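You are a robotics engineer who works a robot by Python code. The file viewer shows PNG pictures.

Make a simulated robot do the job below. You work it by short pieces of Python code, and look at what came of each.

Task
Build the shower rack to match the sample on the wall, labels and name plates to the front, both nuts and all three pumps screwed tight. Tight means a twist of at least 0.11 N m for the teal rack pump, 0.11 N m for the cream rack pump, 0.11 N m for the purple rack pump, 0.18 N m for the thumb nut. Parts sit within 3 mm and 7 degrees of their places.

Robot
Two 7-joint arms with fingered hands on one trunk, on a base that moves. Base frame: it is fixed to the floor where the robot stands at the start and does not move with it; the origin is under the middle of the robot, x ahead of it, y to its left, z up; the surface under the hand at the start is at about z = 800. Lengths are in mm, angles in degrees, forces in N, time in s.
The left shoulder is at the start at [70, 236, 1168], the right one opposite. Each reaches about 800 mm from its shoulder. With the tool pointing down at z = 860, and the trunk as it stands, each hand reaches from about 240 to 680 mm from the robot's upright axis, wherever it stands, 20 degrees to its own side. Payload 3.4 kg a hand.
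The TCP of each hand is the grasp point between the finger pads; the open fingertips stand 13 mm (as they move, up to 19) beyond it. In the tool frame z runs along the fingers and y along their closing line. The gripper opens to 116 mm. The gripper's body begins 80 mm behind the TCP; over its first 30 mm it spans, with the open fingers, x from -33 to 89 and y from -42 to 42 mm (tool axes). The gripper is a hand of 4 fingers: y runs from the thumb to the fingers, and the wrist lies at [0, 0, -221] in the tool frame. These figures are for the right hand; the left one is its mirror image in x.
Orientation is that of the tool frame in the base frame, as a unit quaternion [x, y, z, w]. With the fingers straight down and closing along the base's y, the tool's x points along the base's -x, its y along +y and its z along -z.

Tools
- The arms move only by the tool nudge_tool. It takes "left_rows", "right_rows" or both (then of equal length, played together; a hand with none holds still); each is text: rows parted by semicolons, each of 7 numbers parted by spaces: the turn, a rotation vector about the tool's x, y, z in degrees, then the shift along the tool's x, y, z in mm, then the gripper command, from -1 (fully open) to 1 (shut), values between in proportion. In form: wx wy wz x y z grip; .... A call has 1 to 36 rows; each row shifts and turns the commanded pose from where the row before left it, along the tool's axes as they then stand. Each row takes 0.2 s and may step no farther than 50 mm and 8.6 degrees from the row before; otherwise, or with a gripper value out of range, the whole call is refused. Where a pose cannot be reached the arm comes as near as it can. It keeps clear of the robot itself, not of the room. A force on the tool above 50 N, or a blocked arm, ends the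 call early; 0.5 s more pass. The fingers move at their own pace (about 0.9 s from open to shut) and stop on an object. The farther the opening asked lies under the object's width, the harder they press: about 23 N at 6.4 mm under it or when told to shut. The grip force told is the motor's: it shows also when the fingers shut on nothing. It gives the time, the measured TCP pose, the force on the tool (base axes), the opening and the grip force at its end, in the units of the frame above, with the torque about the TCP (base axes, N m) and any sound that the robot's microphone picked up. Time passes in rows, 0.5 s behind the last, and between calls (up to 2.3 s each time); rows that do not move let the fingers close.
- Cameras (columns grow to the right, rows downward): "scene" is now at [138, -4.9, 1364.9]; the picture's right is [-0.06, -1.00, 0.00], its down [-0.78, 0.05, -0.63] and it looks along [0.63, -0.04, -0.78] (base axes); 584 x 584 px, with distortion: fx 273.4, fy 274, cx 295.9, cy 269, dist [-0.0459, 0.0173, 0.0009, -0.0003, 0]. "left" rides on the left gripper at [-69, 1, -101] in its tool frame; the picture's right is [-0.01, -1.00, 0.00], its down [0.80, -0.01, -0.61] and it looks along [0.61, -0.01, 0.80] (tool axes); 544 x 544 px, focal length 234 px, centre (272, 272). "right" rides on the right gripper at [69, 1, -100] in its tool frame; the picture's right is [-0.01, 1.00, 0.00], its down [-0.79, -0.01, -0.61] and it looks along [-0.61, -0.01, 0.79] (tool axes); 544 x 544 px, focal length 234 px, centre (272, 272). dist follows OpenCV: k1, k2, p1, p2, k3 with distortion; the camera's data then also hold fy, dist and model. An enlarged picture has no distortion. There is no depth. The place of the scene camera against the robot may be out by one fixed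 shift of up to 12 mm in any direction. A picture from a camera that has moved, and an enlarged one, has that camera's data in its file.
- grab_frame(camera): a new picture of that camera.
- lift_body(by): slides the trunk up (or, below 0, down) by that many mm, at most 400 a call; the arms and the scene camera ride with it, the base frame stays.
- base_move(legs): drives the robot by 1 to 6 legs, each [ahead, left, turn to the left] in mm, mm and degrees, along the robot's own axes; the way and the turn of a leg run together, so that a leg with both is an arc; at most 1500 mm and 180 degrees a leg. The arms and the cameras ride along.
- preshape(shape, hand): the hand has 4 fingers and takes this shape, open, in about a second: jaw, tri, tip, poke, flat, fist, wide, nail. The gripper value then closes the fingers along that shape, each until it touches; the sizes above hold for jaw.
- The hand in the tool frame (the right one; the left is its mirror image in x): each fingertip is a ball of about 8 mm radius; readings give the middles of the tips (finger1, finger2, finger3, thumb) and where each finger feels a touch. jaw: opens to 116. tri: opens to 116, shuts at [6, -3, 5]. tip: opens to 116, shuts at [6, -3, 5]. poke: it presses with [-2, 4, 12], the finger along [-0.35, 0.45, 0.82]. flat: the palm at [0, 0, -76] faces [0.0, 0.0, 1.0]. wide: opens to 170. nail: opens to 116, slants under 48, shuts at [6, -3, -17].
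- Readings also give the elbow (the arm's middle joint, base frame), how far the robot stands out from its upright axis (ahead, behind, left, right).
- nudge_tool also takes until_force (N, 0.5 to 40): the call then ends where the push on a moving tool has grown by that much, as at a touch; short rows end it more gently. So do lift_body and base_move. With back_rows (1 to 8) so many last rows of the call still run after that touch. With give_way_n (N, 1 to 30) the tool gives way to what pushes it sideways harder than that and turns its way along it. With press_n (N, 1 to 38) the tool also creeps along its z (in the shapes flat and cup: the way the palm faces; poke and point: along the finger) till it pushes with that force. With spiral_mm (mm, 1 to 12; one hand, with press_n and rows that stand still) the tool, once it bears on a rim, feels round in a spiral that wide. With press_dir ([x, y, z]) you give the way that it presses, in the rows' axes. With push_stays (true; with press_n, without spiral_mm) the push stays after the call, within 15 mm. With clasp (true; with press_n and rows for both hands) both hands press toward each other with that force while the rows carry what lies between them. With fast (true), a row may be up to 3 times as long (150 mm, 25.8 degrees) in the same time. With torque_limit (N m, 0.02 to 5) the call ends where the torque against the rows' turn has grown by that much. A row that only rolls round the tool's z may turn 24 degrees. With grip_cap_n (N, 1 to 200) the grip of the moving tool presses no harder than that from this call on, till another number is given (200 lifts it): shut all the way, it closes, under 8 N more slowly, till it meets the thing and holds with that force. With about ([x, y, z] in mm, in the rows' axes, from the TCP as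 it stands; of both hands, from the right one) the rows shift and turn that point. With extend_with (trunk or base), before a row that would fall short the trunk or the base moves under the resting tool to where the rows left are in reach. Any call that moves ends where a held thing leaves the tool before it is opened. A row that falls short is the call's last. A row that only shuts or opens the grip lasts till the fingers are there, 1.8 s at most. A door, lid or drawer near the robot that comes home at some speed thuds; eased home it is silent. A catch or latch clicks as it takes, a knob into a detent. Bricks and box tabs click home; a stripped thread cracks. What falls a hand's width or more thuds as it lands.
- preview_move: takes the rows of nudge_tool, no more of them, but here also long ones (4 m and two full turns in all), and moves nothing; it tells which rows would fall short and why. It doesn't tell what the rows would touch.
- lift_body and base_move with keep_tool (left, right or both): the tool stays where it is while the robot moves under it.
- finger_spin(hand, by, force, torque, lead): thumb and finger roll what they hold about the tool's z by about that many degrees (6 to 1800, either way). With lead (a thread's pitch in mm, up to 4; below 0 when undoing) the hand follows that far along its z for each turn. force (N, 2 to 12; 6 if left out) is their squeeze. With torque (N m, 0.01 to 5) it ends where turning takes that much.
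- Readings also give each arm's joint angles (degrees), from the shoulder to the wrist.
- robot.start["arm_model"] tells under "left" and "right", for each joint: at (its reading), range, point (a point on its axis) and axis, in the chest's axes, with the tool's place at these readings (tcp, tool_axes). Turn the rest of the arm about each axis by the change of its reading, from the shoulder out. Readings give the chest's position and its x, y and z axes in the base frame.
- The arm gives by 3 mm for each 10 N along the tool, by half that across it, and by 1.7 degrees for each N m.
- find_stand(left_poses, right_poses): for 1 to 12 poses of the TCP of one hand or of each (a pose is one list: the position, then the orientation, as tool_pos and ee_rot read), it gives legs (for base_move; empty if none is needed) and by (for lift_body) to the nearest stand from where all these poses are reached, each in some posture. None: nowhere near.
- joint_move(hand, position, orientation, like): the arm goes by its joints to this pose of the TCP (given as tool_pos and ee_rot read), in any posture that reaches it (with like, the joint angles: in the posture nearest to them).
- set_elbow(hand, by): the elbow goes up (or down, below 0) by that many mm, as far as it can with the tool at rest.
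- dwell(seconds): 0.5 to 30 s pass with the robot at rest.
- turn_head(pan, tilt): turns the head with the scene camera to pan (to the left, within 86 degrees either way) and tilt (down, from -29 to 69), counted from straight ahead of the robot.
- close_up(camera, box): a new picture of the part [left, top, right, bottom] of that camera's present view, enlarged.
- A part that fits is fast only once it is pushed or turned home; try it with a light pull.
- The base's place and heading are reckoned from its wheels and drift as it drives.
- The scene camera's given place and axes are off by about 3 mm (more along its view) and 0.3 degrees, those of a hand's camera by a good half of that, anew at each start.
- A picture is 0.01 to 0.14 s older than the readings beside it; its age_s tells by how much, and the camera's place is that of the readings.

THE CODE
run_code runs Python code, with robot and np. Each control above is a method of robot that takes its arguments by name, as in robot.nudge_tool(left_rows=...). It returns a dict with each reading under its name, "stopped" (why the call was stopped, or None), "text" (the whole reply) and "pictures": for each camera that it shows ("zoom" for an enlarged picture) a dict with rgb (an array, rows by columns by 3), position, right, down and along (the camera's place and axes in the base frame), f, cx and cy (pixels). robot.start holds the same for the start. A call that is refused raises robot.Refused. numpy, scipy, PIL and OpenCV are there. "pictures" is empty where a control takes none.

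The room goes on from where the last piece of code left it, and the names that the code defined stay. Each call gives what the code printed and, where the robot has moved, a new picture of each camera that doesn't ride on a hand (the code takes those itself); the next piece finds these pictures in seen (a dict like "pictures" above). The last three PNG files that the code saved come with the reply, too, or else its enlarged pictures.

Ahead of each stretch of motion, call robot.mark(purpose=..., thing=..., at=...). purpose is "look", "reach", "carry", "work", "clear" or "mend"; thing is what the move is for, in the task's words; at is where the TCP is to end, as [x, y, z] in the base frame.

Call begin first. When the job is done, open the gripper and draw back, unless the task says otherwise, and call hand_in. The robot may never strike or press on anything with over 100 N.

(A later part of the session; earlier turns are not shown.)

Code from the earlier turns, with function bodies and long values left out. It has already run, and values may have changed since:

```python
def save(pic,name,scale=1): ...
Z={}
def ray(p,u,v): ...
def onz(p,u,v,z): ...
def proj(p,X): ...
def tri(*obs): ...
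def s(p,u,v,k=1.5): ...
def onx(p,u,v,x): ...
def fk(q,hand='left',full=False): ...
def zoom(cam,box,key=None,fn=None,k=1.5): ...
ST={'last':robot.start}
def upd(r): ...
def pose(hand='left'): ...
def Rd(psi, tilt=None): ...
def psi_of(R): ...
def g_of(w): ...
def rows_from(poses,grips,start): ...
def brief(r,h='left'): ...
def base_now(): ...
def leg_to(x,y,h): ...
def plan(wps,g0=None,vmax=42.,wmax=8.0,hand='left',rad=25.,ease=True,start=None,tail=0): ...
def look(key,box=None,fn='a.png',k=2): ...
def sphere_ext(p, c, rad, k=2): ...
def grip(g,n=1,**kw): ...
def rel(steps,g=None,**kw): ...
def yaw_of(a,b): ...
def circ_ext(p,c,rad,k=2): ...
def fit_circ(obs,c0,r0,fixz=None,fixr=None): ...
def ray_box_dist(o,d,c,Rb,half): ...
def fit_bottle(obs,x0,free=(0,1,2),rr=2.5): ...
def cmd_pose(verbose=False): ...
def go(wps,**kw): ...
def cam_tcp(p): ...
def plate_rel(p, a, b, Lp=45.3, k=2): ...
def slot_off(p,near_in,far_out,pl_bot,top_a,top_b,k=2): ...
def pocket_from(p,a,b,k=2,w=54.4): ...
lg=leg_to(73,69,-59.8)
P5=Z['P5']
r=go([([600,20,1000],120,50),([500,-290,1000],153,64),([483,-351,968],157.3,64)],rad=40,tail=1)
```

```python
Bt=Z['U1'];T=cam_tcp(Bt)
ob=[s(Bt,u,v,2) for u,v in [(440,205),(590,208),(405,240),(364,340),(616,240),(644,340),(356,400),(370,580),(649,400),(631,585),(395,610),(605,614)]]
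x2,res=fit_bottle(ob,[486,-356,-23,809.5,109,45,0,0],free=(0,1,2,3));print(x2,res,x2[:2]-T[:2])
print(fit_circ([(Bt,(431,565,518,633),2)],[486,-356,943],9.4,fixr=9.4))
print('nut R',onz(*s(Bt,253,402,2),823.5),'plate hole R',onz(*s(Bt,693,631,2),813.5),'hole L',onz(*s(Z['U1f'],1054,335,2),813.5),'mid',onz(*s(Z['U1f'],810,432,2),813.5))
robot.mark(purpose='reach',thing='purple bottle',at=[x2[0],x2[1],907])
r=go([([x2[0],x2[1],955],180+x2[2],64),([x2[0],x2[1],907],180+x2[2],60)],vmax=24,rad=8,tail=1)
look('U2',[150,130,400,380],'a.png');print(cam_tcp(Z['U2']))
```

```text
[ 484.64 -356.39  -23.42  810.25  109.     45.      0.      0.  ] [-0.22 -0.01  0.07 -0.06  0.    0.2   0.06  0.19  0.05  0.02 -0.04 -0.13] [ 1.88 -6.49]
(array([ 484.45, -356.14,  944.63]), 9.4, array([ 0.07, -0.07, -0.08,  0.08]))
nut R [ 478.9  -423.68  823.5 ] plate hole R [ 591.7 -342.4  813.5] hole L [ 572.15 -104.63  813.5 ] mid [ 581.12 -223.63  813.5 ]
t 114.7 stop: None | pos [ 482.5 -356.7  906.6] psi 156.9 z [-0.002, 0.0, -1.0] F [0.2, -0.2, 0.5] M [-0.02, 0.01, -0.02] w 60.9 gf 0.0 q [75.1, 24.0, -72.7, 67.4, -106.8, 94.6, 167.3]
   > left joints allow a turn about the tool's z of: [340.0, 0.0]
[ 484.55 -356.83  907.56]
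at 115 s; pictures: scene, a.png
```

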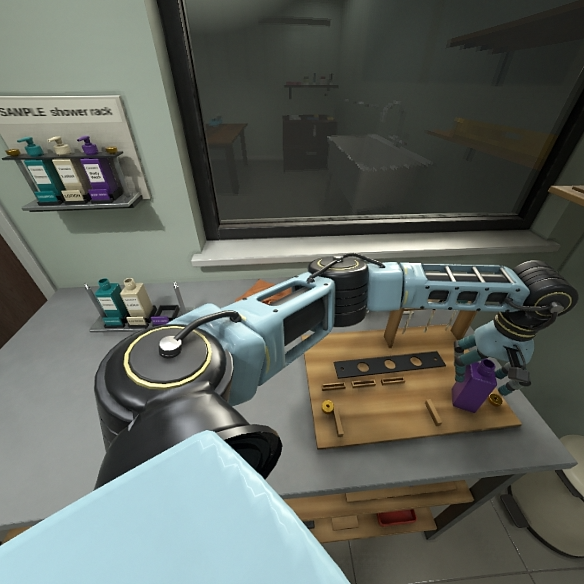

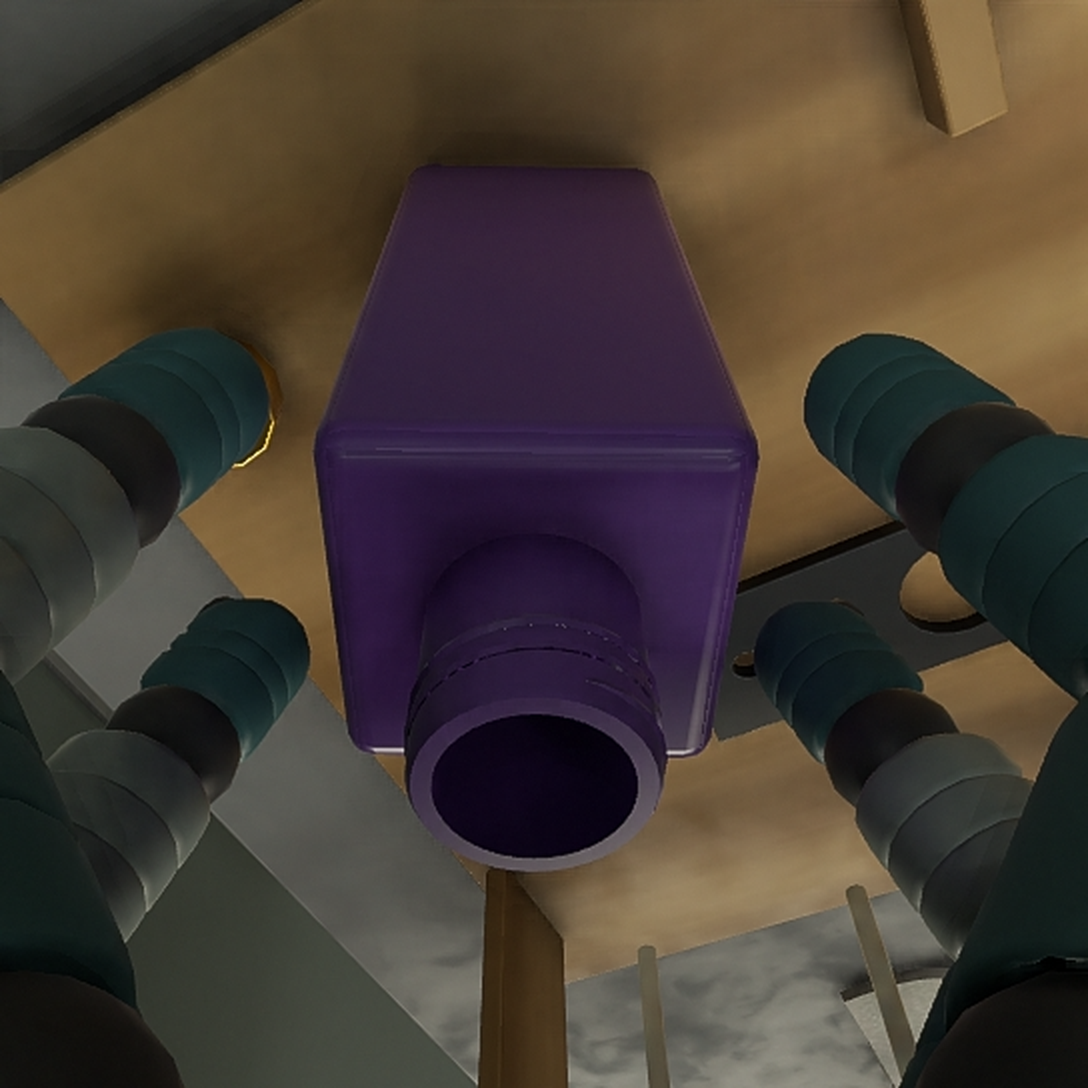

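```python
r=grip(1.0)
robot.mark(purpose='carry',thing='purple bottle',at=[764.5,378,907])
Pc,Rc=cmd_pose()
r=go([([Pc[0],Pc[1],975],155,None),([510,-240,1020],145,None),([655,360,1020],92,None),([764.3,378.2,1005],89.8,None),([764.3,378.2,950],89.8,None)],start=(Pc,Rc),rad=35)
look('U3',[185,100,365,280],'b.png')
r=go([([764.3,378.2,930],89.8,None)],vmax=8,tail=1)
look('U4f',None,'c.png');look('U4',[185,100,365,280],'a.png');print(cam_tcp(Z['U4']))
```

```text
t 116.1 stop: None | pos [ 482.6 -356.9  906.6] psi 156.9 z [-0.0, -0.002, -1.0] F [0.5, -0.4, 0.4] M [-0.02, 0.0, 0.03] w 40.1 gf 23.1 q [75.1, 24.1, -72.7, 67.4, -106.8, 94.5, 167.4]
   > left_mean force: [0.38, 0.16, -0.21]
   > left_touch: [[-19.0, 23.5, 4.6], [19.0, 23.8, 4.2], [19.0, -22.4, 4.3], [-19.1, -22.4, 3.9]]
   > right_mean force: [-0.1, -0.03, -0.09]
   > left joints allow a turn about the tool's z of: [340.0, 0.0]
t 122.6 stop: None | pos [763.3 379.8 951.1] psi 89.7 z [-0.004, -0.001, -1.0] F [-0.7, 0.5, 0.3] M [-0.01, -0.01, 0.0] w 40.0 gf 23.1 q [88.8, 123.0, -90.4, 64.2, -88.7, 89.1, 0.7]
   > left_touch: [[-18.2, 24.5, 4.5], [18.7, 22.6, 3.6], [19.0, -23.4, 3.9], [-18.6, -21.7, 4.3]]
   > left joints allow a turn about the tool's z of: [170.0, -170.0]
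t 123.8 stop: None | pos [763.3 378.3 930.2] psi 89.7 z [-0.004, -0.001, -1.0] F [0.2, 0.4, -0.5] M [0.02, -0.01, 0.0] w 40.0 gf 23.3 q [89.9, 122.8, -94.6, 64.2, -87.8, 85.9, 0.9]
   > left_touch: [[-18.1, 24.4, 4.9], [19.4, 23.7, 4.1], [18.6, -23.3, 3.4], [-18.6, -22.0, 4.0]]
   > left joints allow a turn about the tool's z of: [170.0, -170.0]
[762.88 377.66 929.9 ]
at 124 s; pictures: scene, b.png, c.png, a.png
```

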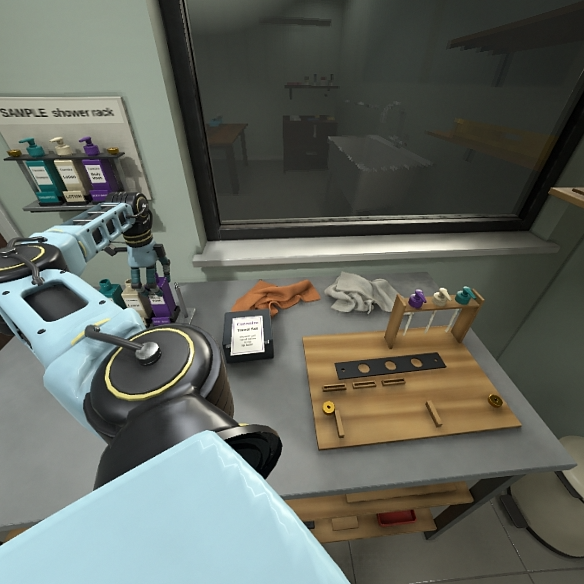

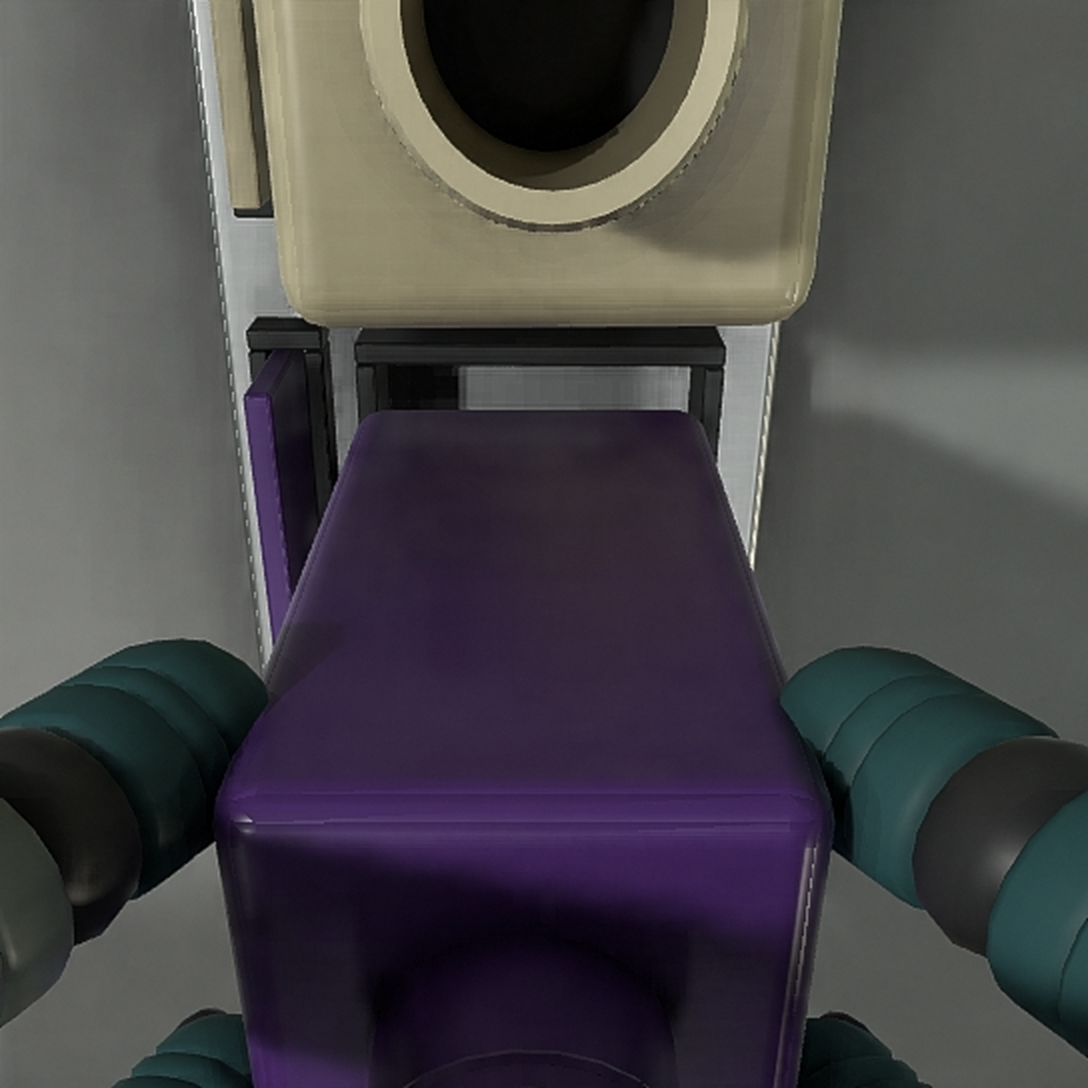

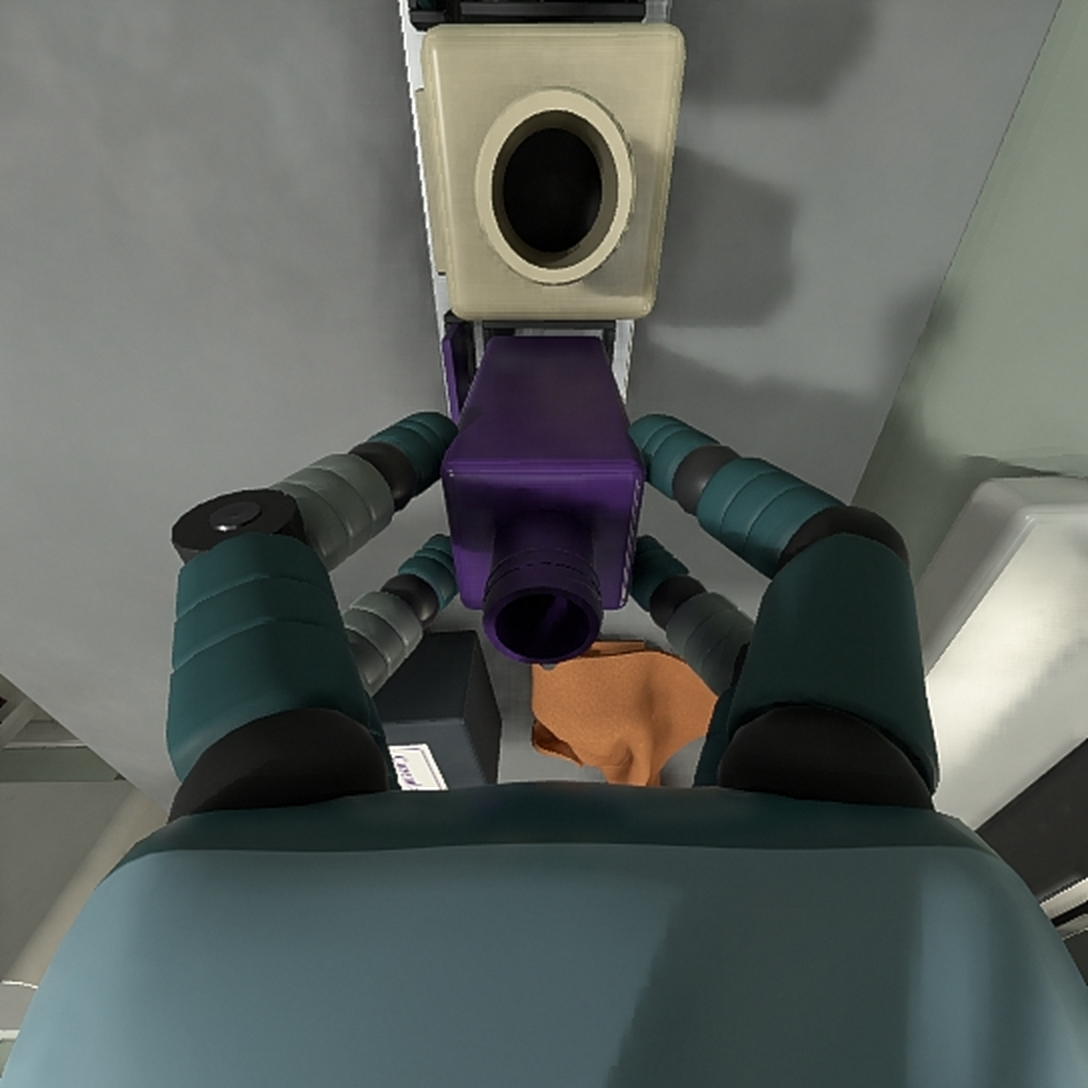

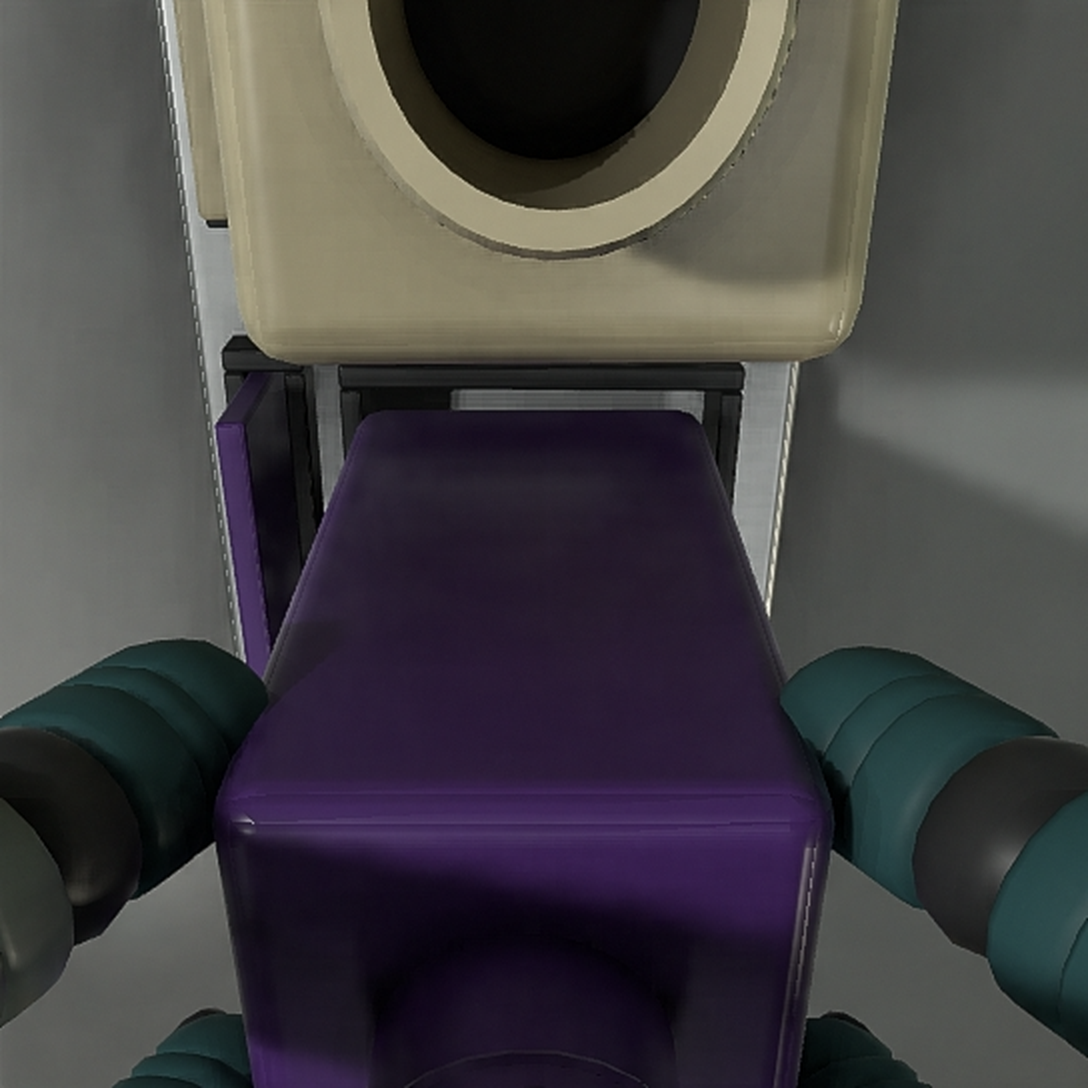

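```python
Bt=Z['U4'];T=cam_tcp(Bt)
ob=[s(Bt,u,v,2) for u,v in [(400,410),(670,411),(335,480),(245,735),(728,480),(808,740),(225,900),(246,1070),(827,900),(805,1020)]]
x,res=fit_bottle(ob,[765,378,0,T[2]-97.5,109,45,0,0],free=(0,1,2,6,7));pk=pocket_from(Bt,(340,389),(743,390));print(x,res,pk)
dx=pk[0][0]-x[0];dy=pk[0][1]+0.9-x[1];print(dx,dy)
dx=float(np.clip(dx,0.3,1.3));dy=float(np.clip(dy,0,1.0))
r=rel([(dx,dy,-2),(0,0,-3),(0,0,-3),(0,0,-4),(0,0,-5),(0,0,-4),(0,0,-3),(0,0,-2),(0,0,-2)],until_force=6)
look('U5',[185,100,365,280],'a.png');print(cam_tcp(Z['U5']))
```

```text
[762.79 377.87  -0.43 832.4  109.    45.     0.48  -0.32] [-0.32 -0.03  0.51 -0.14  0.51 -0.09  0.09  0.36  0.28  0.11] (array([763.97, 376.43, 825.55]), np.float64(0.03584920716072608), array([763.97, 376.53, 826.  ]))
1.18353349897518 -0.5335568906016306
t 125.4 stop: stopped in row 6 (left hand): the force on the tool changed by as much as was asked; the commanded pose now lies on the row's line, as far along as the tool got | pos [766.  378.2 921.2] psi 89.7 z [-0.003, -0.003, -1.0] F [-0.3, -0.1, 2.6] M [0.01, -0.02, 0.02] w 40.0 gf 23.3 q [90.1, 122.0, -96.4, 62.9, -87.0, 84.4, 0.3]
   > left_touch: [[-18.1, 24.5, 5.2], [18.6, 22.9, 3.4], [19.4, -22.9, 4.6], [-19.2, -21.9, 3.6]]
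   > left joints allow a turn about the tool's z of: [170.0, -170.0]
   > stopped in row 6 (left hand): the force on the tool changed by as much as was asked; the commanded pose now lies on the row's line, as far along as the tool got
[766.13 378.81 921.39]
at 125 s; pictures: scene, a.png
```

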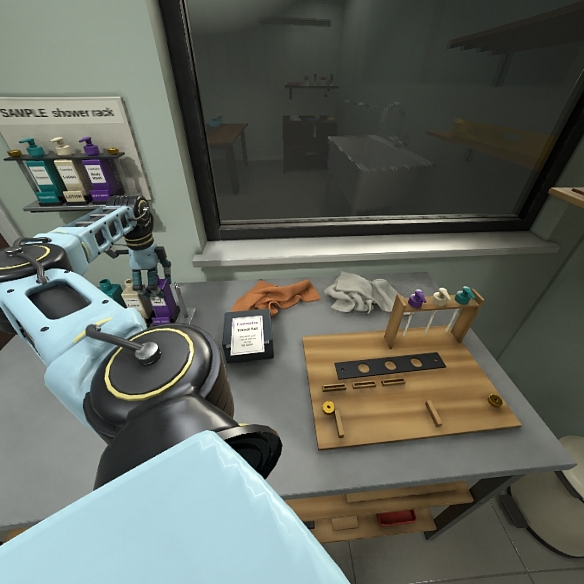

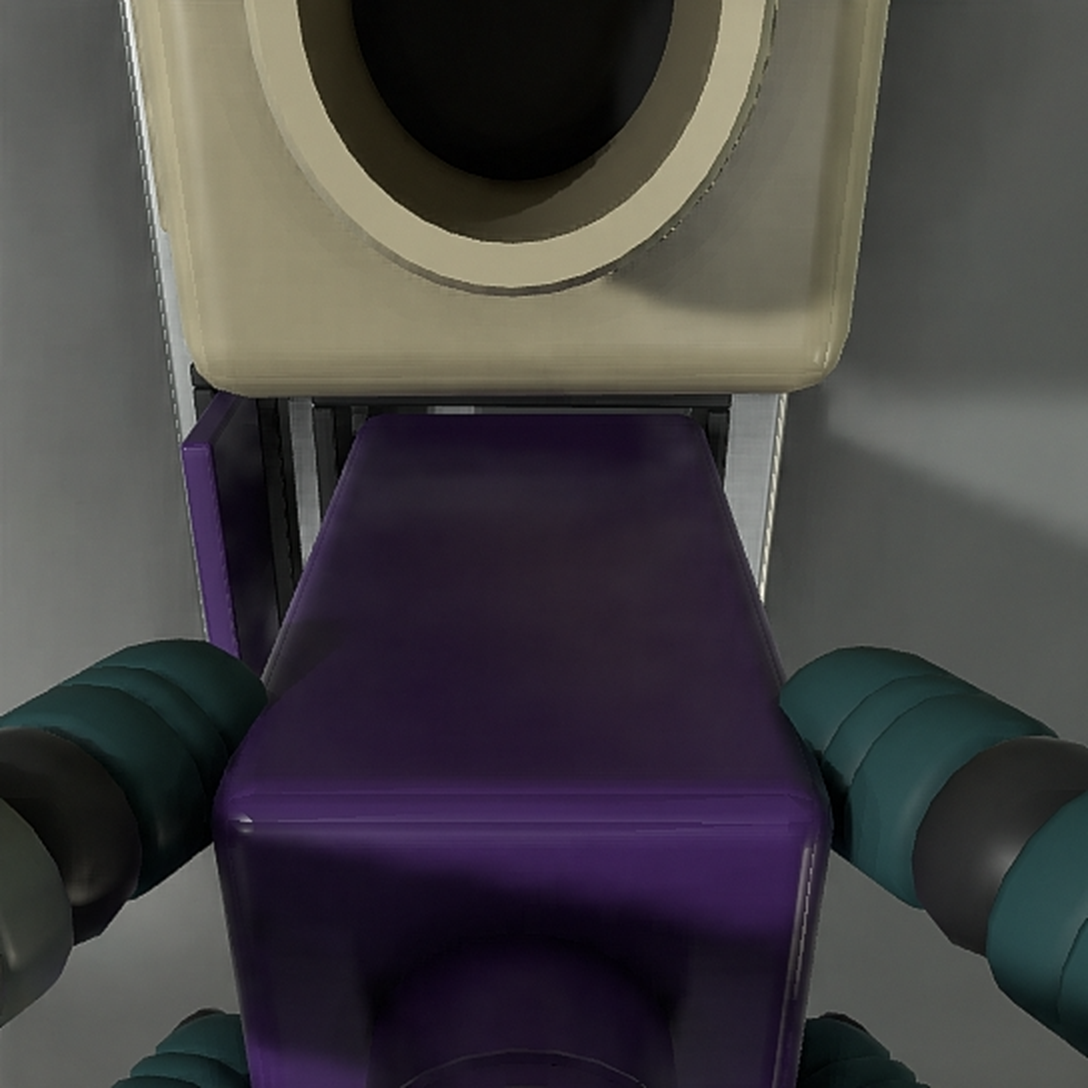

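```python
robot.mark(purpose='mend',thing='purple bottle',at=[764.3,378.5,907])
r=rel([(-0.8,0,1.5),(-0.8,0,0),(0,0,-3),(0,0,-4),(0,0,-5),(0,0,-4),(0,0,-3),(0,0,-2),(0,0,-2)],until_force=6)
look('U6',[185,100,365,280],'a.png');print(cam_tcp(Z['U6']))
```

```text
t 127.7 stop: stopped in row 9 (left hand): the force on the tool changed by as much as was asked; the commanded pose now lies on the row's line, as far along as the tool got | pos [765.1 378.3 907.3] psi 89.7 z [-0.006, 0.0, -1.0] F [0.1, 0.1, 0.5] M [-0.05, -0.04, 0.03] w 40.1 gf 22.9 q [90.6, 121.8, -99.3, 62.8, -86.0, 82.1, 0.2]
   > left_touch: [[-18.3, 23.8, 4.6], [18.1, 23.7, 4.8], [18.3, -23.5, 3.8], [-18.9, -21.4, 3.8]]
   > left joints allow a turn about the tool's z of: [170.0, -170.0]
   > stopped in row 9 (left hand): the force on the tool changed by as much as was asked; the commanded pose now lies on the row's line, as far along as the tool got
[764.74 379.4  907.  ]
at 128 s; pictures: scene, a.png
```

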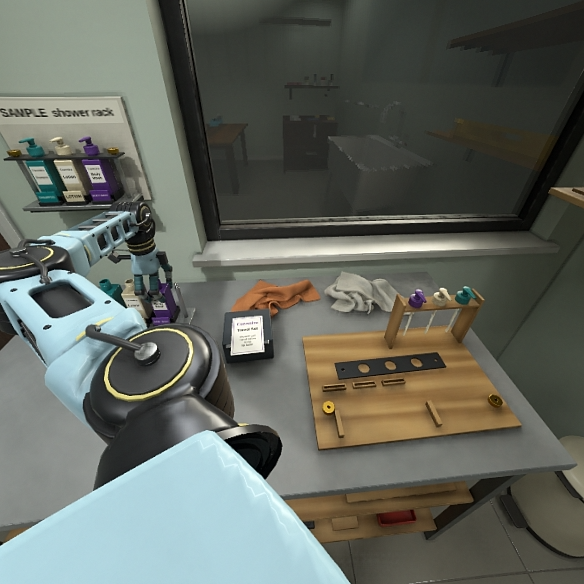

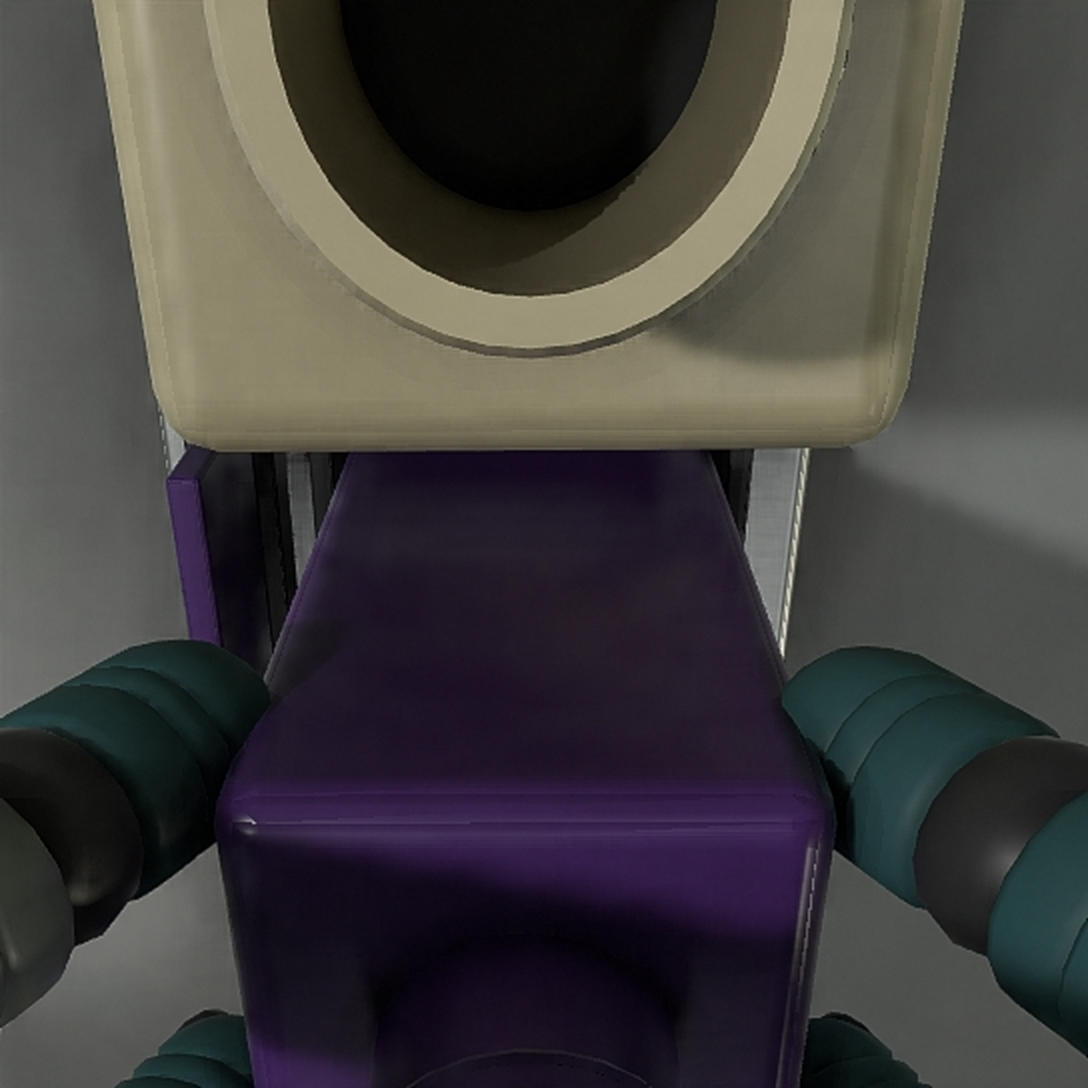

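```python
robot.mark(purpose='clear',thing='purple bottle',at=[765,379,975])
r=rel([(0,0,0),(0,0,10),(0,0,28),(0,0,30)],g=g_of(62))
look('U7',None,'a.png')
TF=Z['T1'];UF=Z['U1f'];U1=Z['U1']
print('stand left post foot',[onz(*s(TF,u,v,2),809.5) for u,v in [(772,474),(861,476)]])
print('stand right post foot',[onz(*s(U1,u,v,2),809.5) for u,v in [(476,822),(493,820),(540,890)]])
print('plate corners',[onz(*s(Z['P1f'],u,v,2),813.5) for u,v in [(622,255),(773,254),(586,746),(653,746)]])
print('plate corners',[onz(*s(U1,u,v,2),813.5) for u,v in [(671,701)]])
print('holder',[onz(*s(Z['T1a'],u,v,2),819.6) for u,v in [(498,170),(625,170),(501,701),(607,702)]])
print('small hole',fit_circ([(Z['P2'],(790,892,196,306),2)],[572,-104,813.5],3.6,fixz=813.5))
print('big hole',fit_circ([(TF,(646,735,180,287),2)],[576,-156,813.5],14,fixz=813.5))
print('neck outer',fit_circ([(Z['U4f'],(476,635,87,284),2)],[764,445,941],12,fixz=941))
```

```text
t 129.9 stop: None | pos [763.  379.2 974.3] psi 89.7 z [-0.004, -0.001, -1.0] F [0.7, 0.6, -0.7] M [0.01, -0.02, 0.04] w 61.4 gf 0.0 q [83.5, 123.1, -85.8, 64.2, -86.2, 90.6, 0.8]
   > left joints allow a turn about the tool's z of: [170.0, -170.0]
stand left post foot [array([ 633.4 , -236.66,  809.5 ]), array([ 671.8 , -234.87,  809.5 ])]
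stand right post foot [array([ 643.01, -436.6 ,  809.5 ]), array([ 644.36, -430.65,  809.5 ]), array([ 683.93, -428.6 ,  809.5 ])]
plate corners [array([550.01, -89.5 , 813.5 ]), array([593.97, -86.38, 813.5 ]), array([ 571.47, -357.77,  813.5 ]), array([ 614.37, -354.93,  813.5 ])]
plate corners [array([ 614.45, -356.37,  813.5 ])]
holder [array([ 527.18, -189.18,  819.6 ]), array([ 538.18, -188.38,  819.6 ]), array([ 530.27, -241.61,  819.6 ]), array([ 541.31, -240.94,  819.6 ])]
small hole (array([ 571.33, -103.14,  813.5 ]), 4.35, array([-0.05,  0.05,  0.05, -0.05]))
big hole (array([ 575.2 , -155.68,  813.5 ]), 13.66, array([-0.22,  0.21,  0.17, -0.19]))
neck outer (array([764.04, 445.65, 941.  ]), 12.01, array([ 0.12, -0.11, -0.08,  0.1 ]))
at 130 s; pictures: scene, a.png
```

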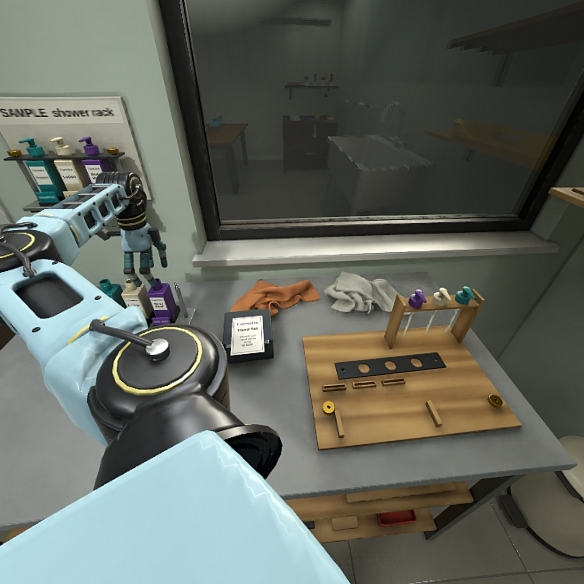

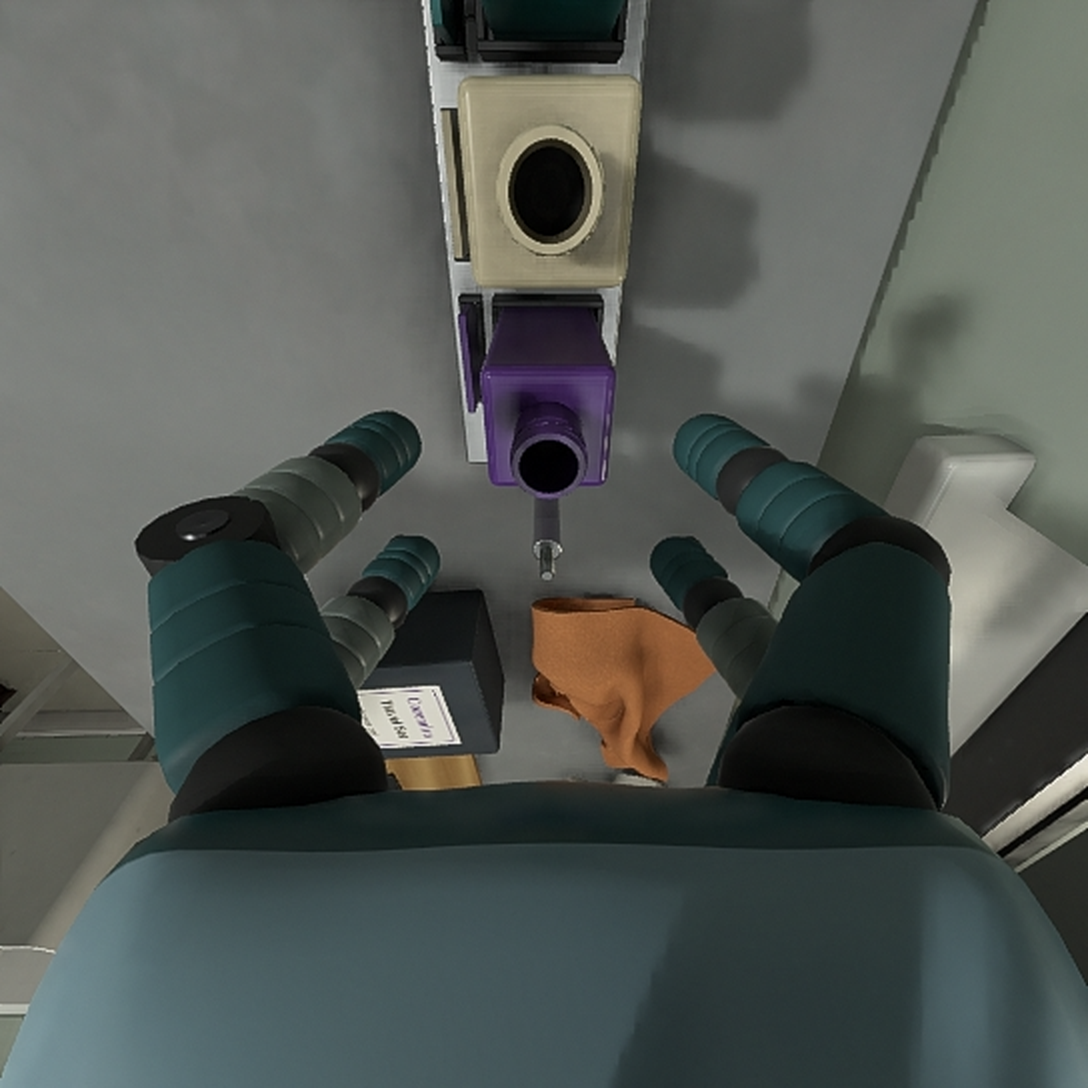

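```python
robot.mark(purpose='reach',thing='top plate',at=[575.2,-155.7,831])
r=go([([720,340,992],90,50),([660,200,985],92,30),([580,-120,900],94.6,12),([575.2,-155.7,865],94.6,12),([575.2,-155.7,833],94.6,12)],rad=30)
look('V1',None,'a.png');print(cam_tcp(Z['V1']))
```

```text
t 133.9 stop: None | pos [ 574.7 -154.5  836.1] psi 94.4 z [0.0, 0.0, -1.0] F [-0.6, 0.6, -0.4] M [-0.01, 0.01, -0.02] w 12.1 gf 0.1 q [72.6, 68.3, -88.7, 104.3, -100.2, 77.2, 101.4]
   > left joints allow a turn about the tool's z of: [270.0, -70.0]
[ 575.75 -155.63  835.6 ]
at 134 s; pictures: scene, a.png
```

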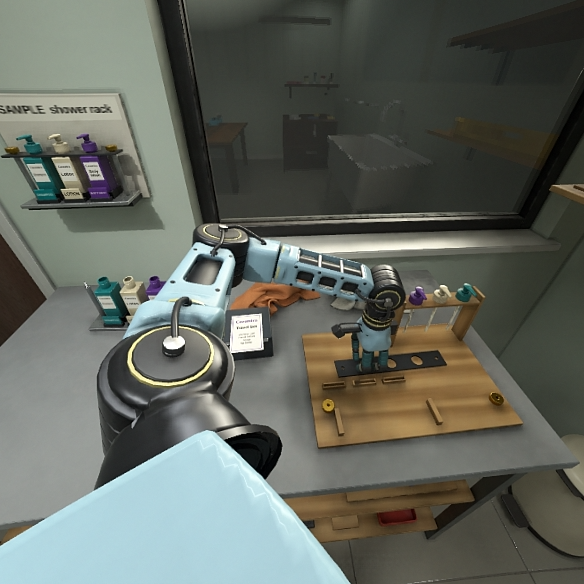

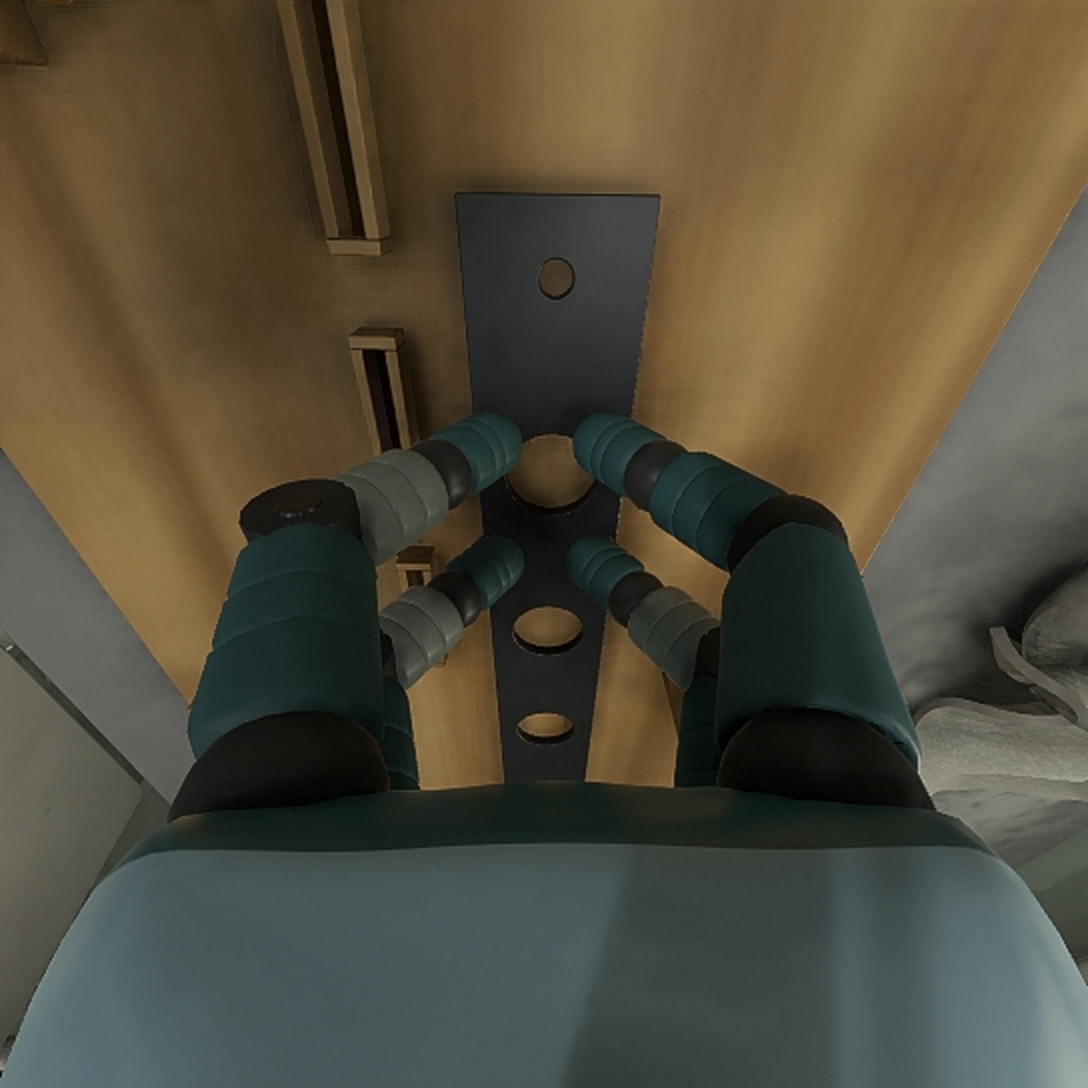

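```python
robot.mark(purpose='work',thing='top plate',at=[590,-99,826])
r=rel([(0.5,0,-5),(0,0,-4),(0,0,-3),(0,0,-2)],until_force=3)
st=np.array([14.5,56.3,0.]);fr=[0,.08,.14,.16,.16,.16,.14,.1,.06]
r=rel([tuple(st*f) for f in fr],press_n=6)
look('V2',None,'a.png');print(cam_tcp(Z['V2']))
```

```text
t 135.1 stop: stopped in row 4 (left hand): the force on the tool changed by as much as was asked; the commanded pose now lies on the row's line, as far along as the tool got | pos [ 575.6 -155.7  828.3] psi 94.4 z [0.0, 0.0, -1.0] F [0.6, 0.8, 0.1] M [-0.02, 0.0, 0.0] w 12.9 gf 0.0 q [71.8, 67.6, -88.9, 103.4, -100.7, 76.3, 101.3]
   > left joints allow a turn about the tool's z of: [270.0, -70.0]
   > stopped in row 4 (left hand): the force on the tool changed by as much as was asked; the commanded pose now lies on the row's line, as far along as the tool got
t 137.6 stop: None | pos [ 589.4 -101.2  827.3] psi 94.4 z [0.0, 0.0, -1.0] F [-1.6, -1.2, 6.0] M [0.01, 0.01, 0.01] w 13.0 gf 0.0 q [69.6, 78.7, -88.9, 110.2, -100.6, 73.7, 97.3]
   > left_touch: [[-17.6, 15.2, 14.3], -, [17.8, -16.5, 13.5], [-17.8, -17.1, 13.2]]
   > left joints allow a turn about the tool's z of: [270.0, -70.0]
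[ 590.15 -100.13  827.1 ]
at 138 s; pictures: scene, a.png
```

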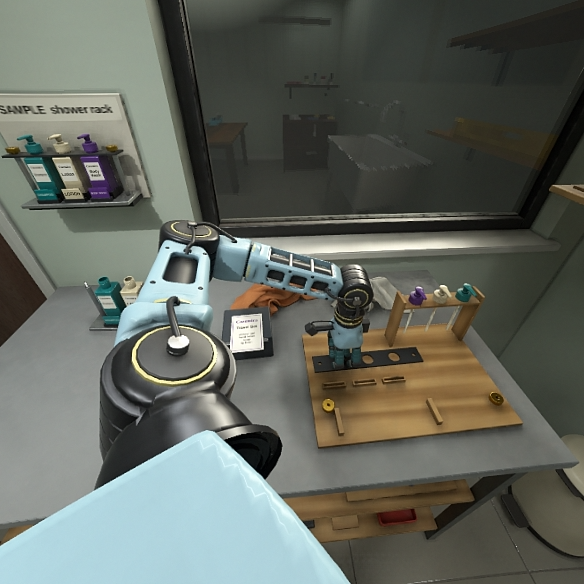

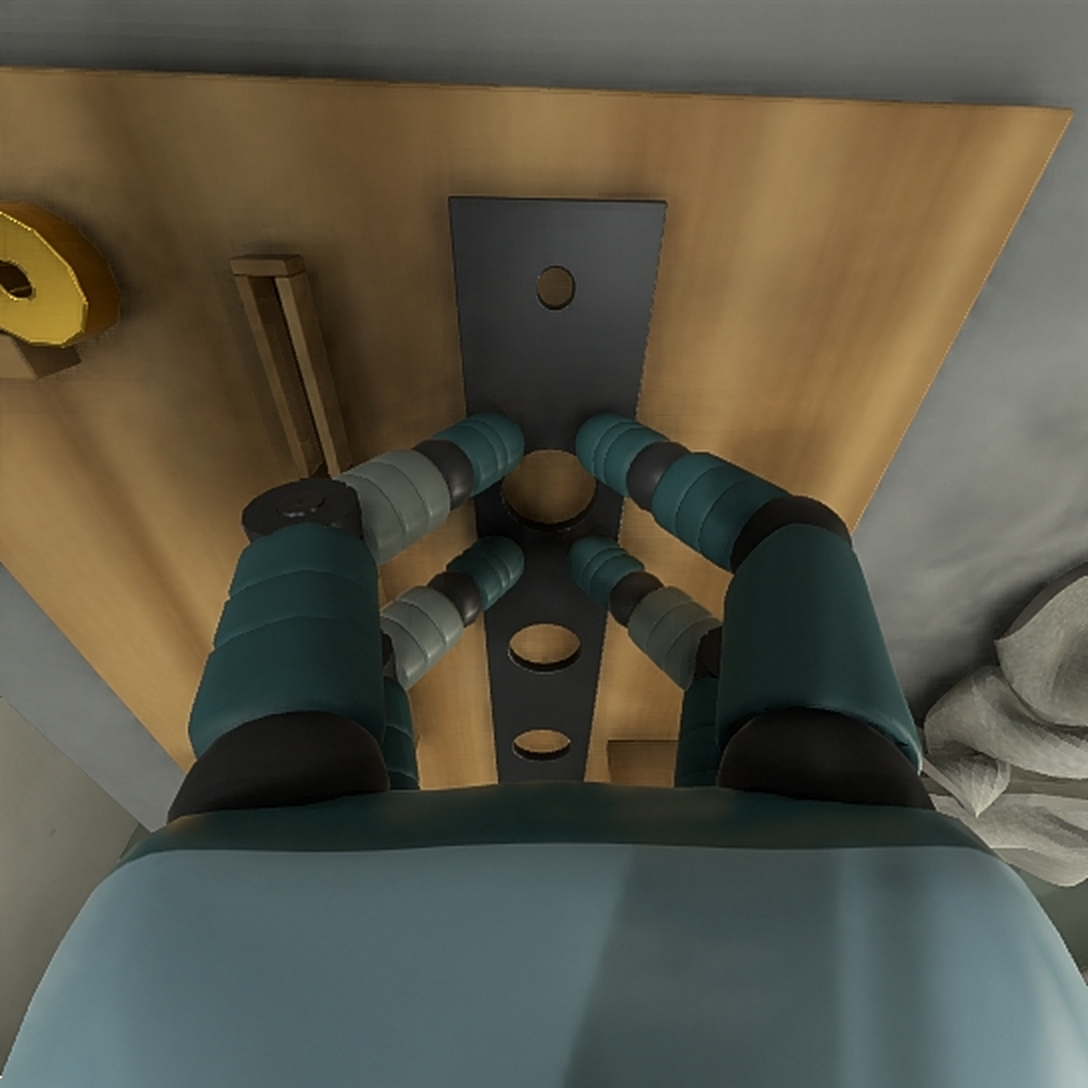

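```python
V2=Z['V2']
hs=[onz(*s(V2,u,v,2),813.5) for u,v in [(556,287),(545,649),(542,745),(449,198),(667,202)]];print(hs,yaw_of(hs[2],hs[0]))
mid=hs[1]
robot.mark(purpose='reach',thing='top plate',at=[mid[0],mid[1],855])
r=go([([590.5,-102,842],94.4,12),([mid[0],mid[1]-6,858],94.3,40)],vmax=22,rad=10)
r=upd(robot.preshape(shape='nail',hand='left'));ST['g']=-1.;brief(r);print(r['left_fingertips'])
look('V3',None,'a.png');print(cam_tcp(Z['V3']))
zoom('scene',[310,280,420,390],None,'b.png',1.5)
```

```text
[array([587.93, -48.31, 813.5 ]), array([ 595.83, -166.88,  813.5 ]), array([ 600.22, -233.43,  813.5 ]), array([565.47, -34.74, 813.5 ]), array([608.21, -31.69, 813.5 ])] 93.79912130745414
t 139.5 stop: None | pos [ 596.3 -171.9  859.4] psi 94.4 z [0.0, 0.0, -1.0] F [-0.2, 1.1, 0.1] M [-0.01, 0.01, 0.02] w 39.8 gf 0.1 q [73.5, 65.9, -84.9, 98.8, -98.3, 81.1, 97.5]
   > left joints allow a turn about the tool's z of: [270.0, -70.0]
t 140.4 stop: None | pos [ 596.3 -171.8  859.2] psi 94.4 z [0.001, -0.001, -1.0] F [0.0, -0.1, -0.2] M [-0.03, 0.03, -0.02] w 114.7 gf 0.1 q [73.5, 65.9, -84.9, 98.8, -98.4, 81.1, 97.5]
[[-19.5, 64.9, 5.3], [19.0, 65.0, 5.0], [19.6, -65.0, 5.3], [-17.3, -65.2, 5.5]]
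[ 596.7  -171.87  857.2 ]
at 140 s; pictures: scene, a.png, b.png
```

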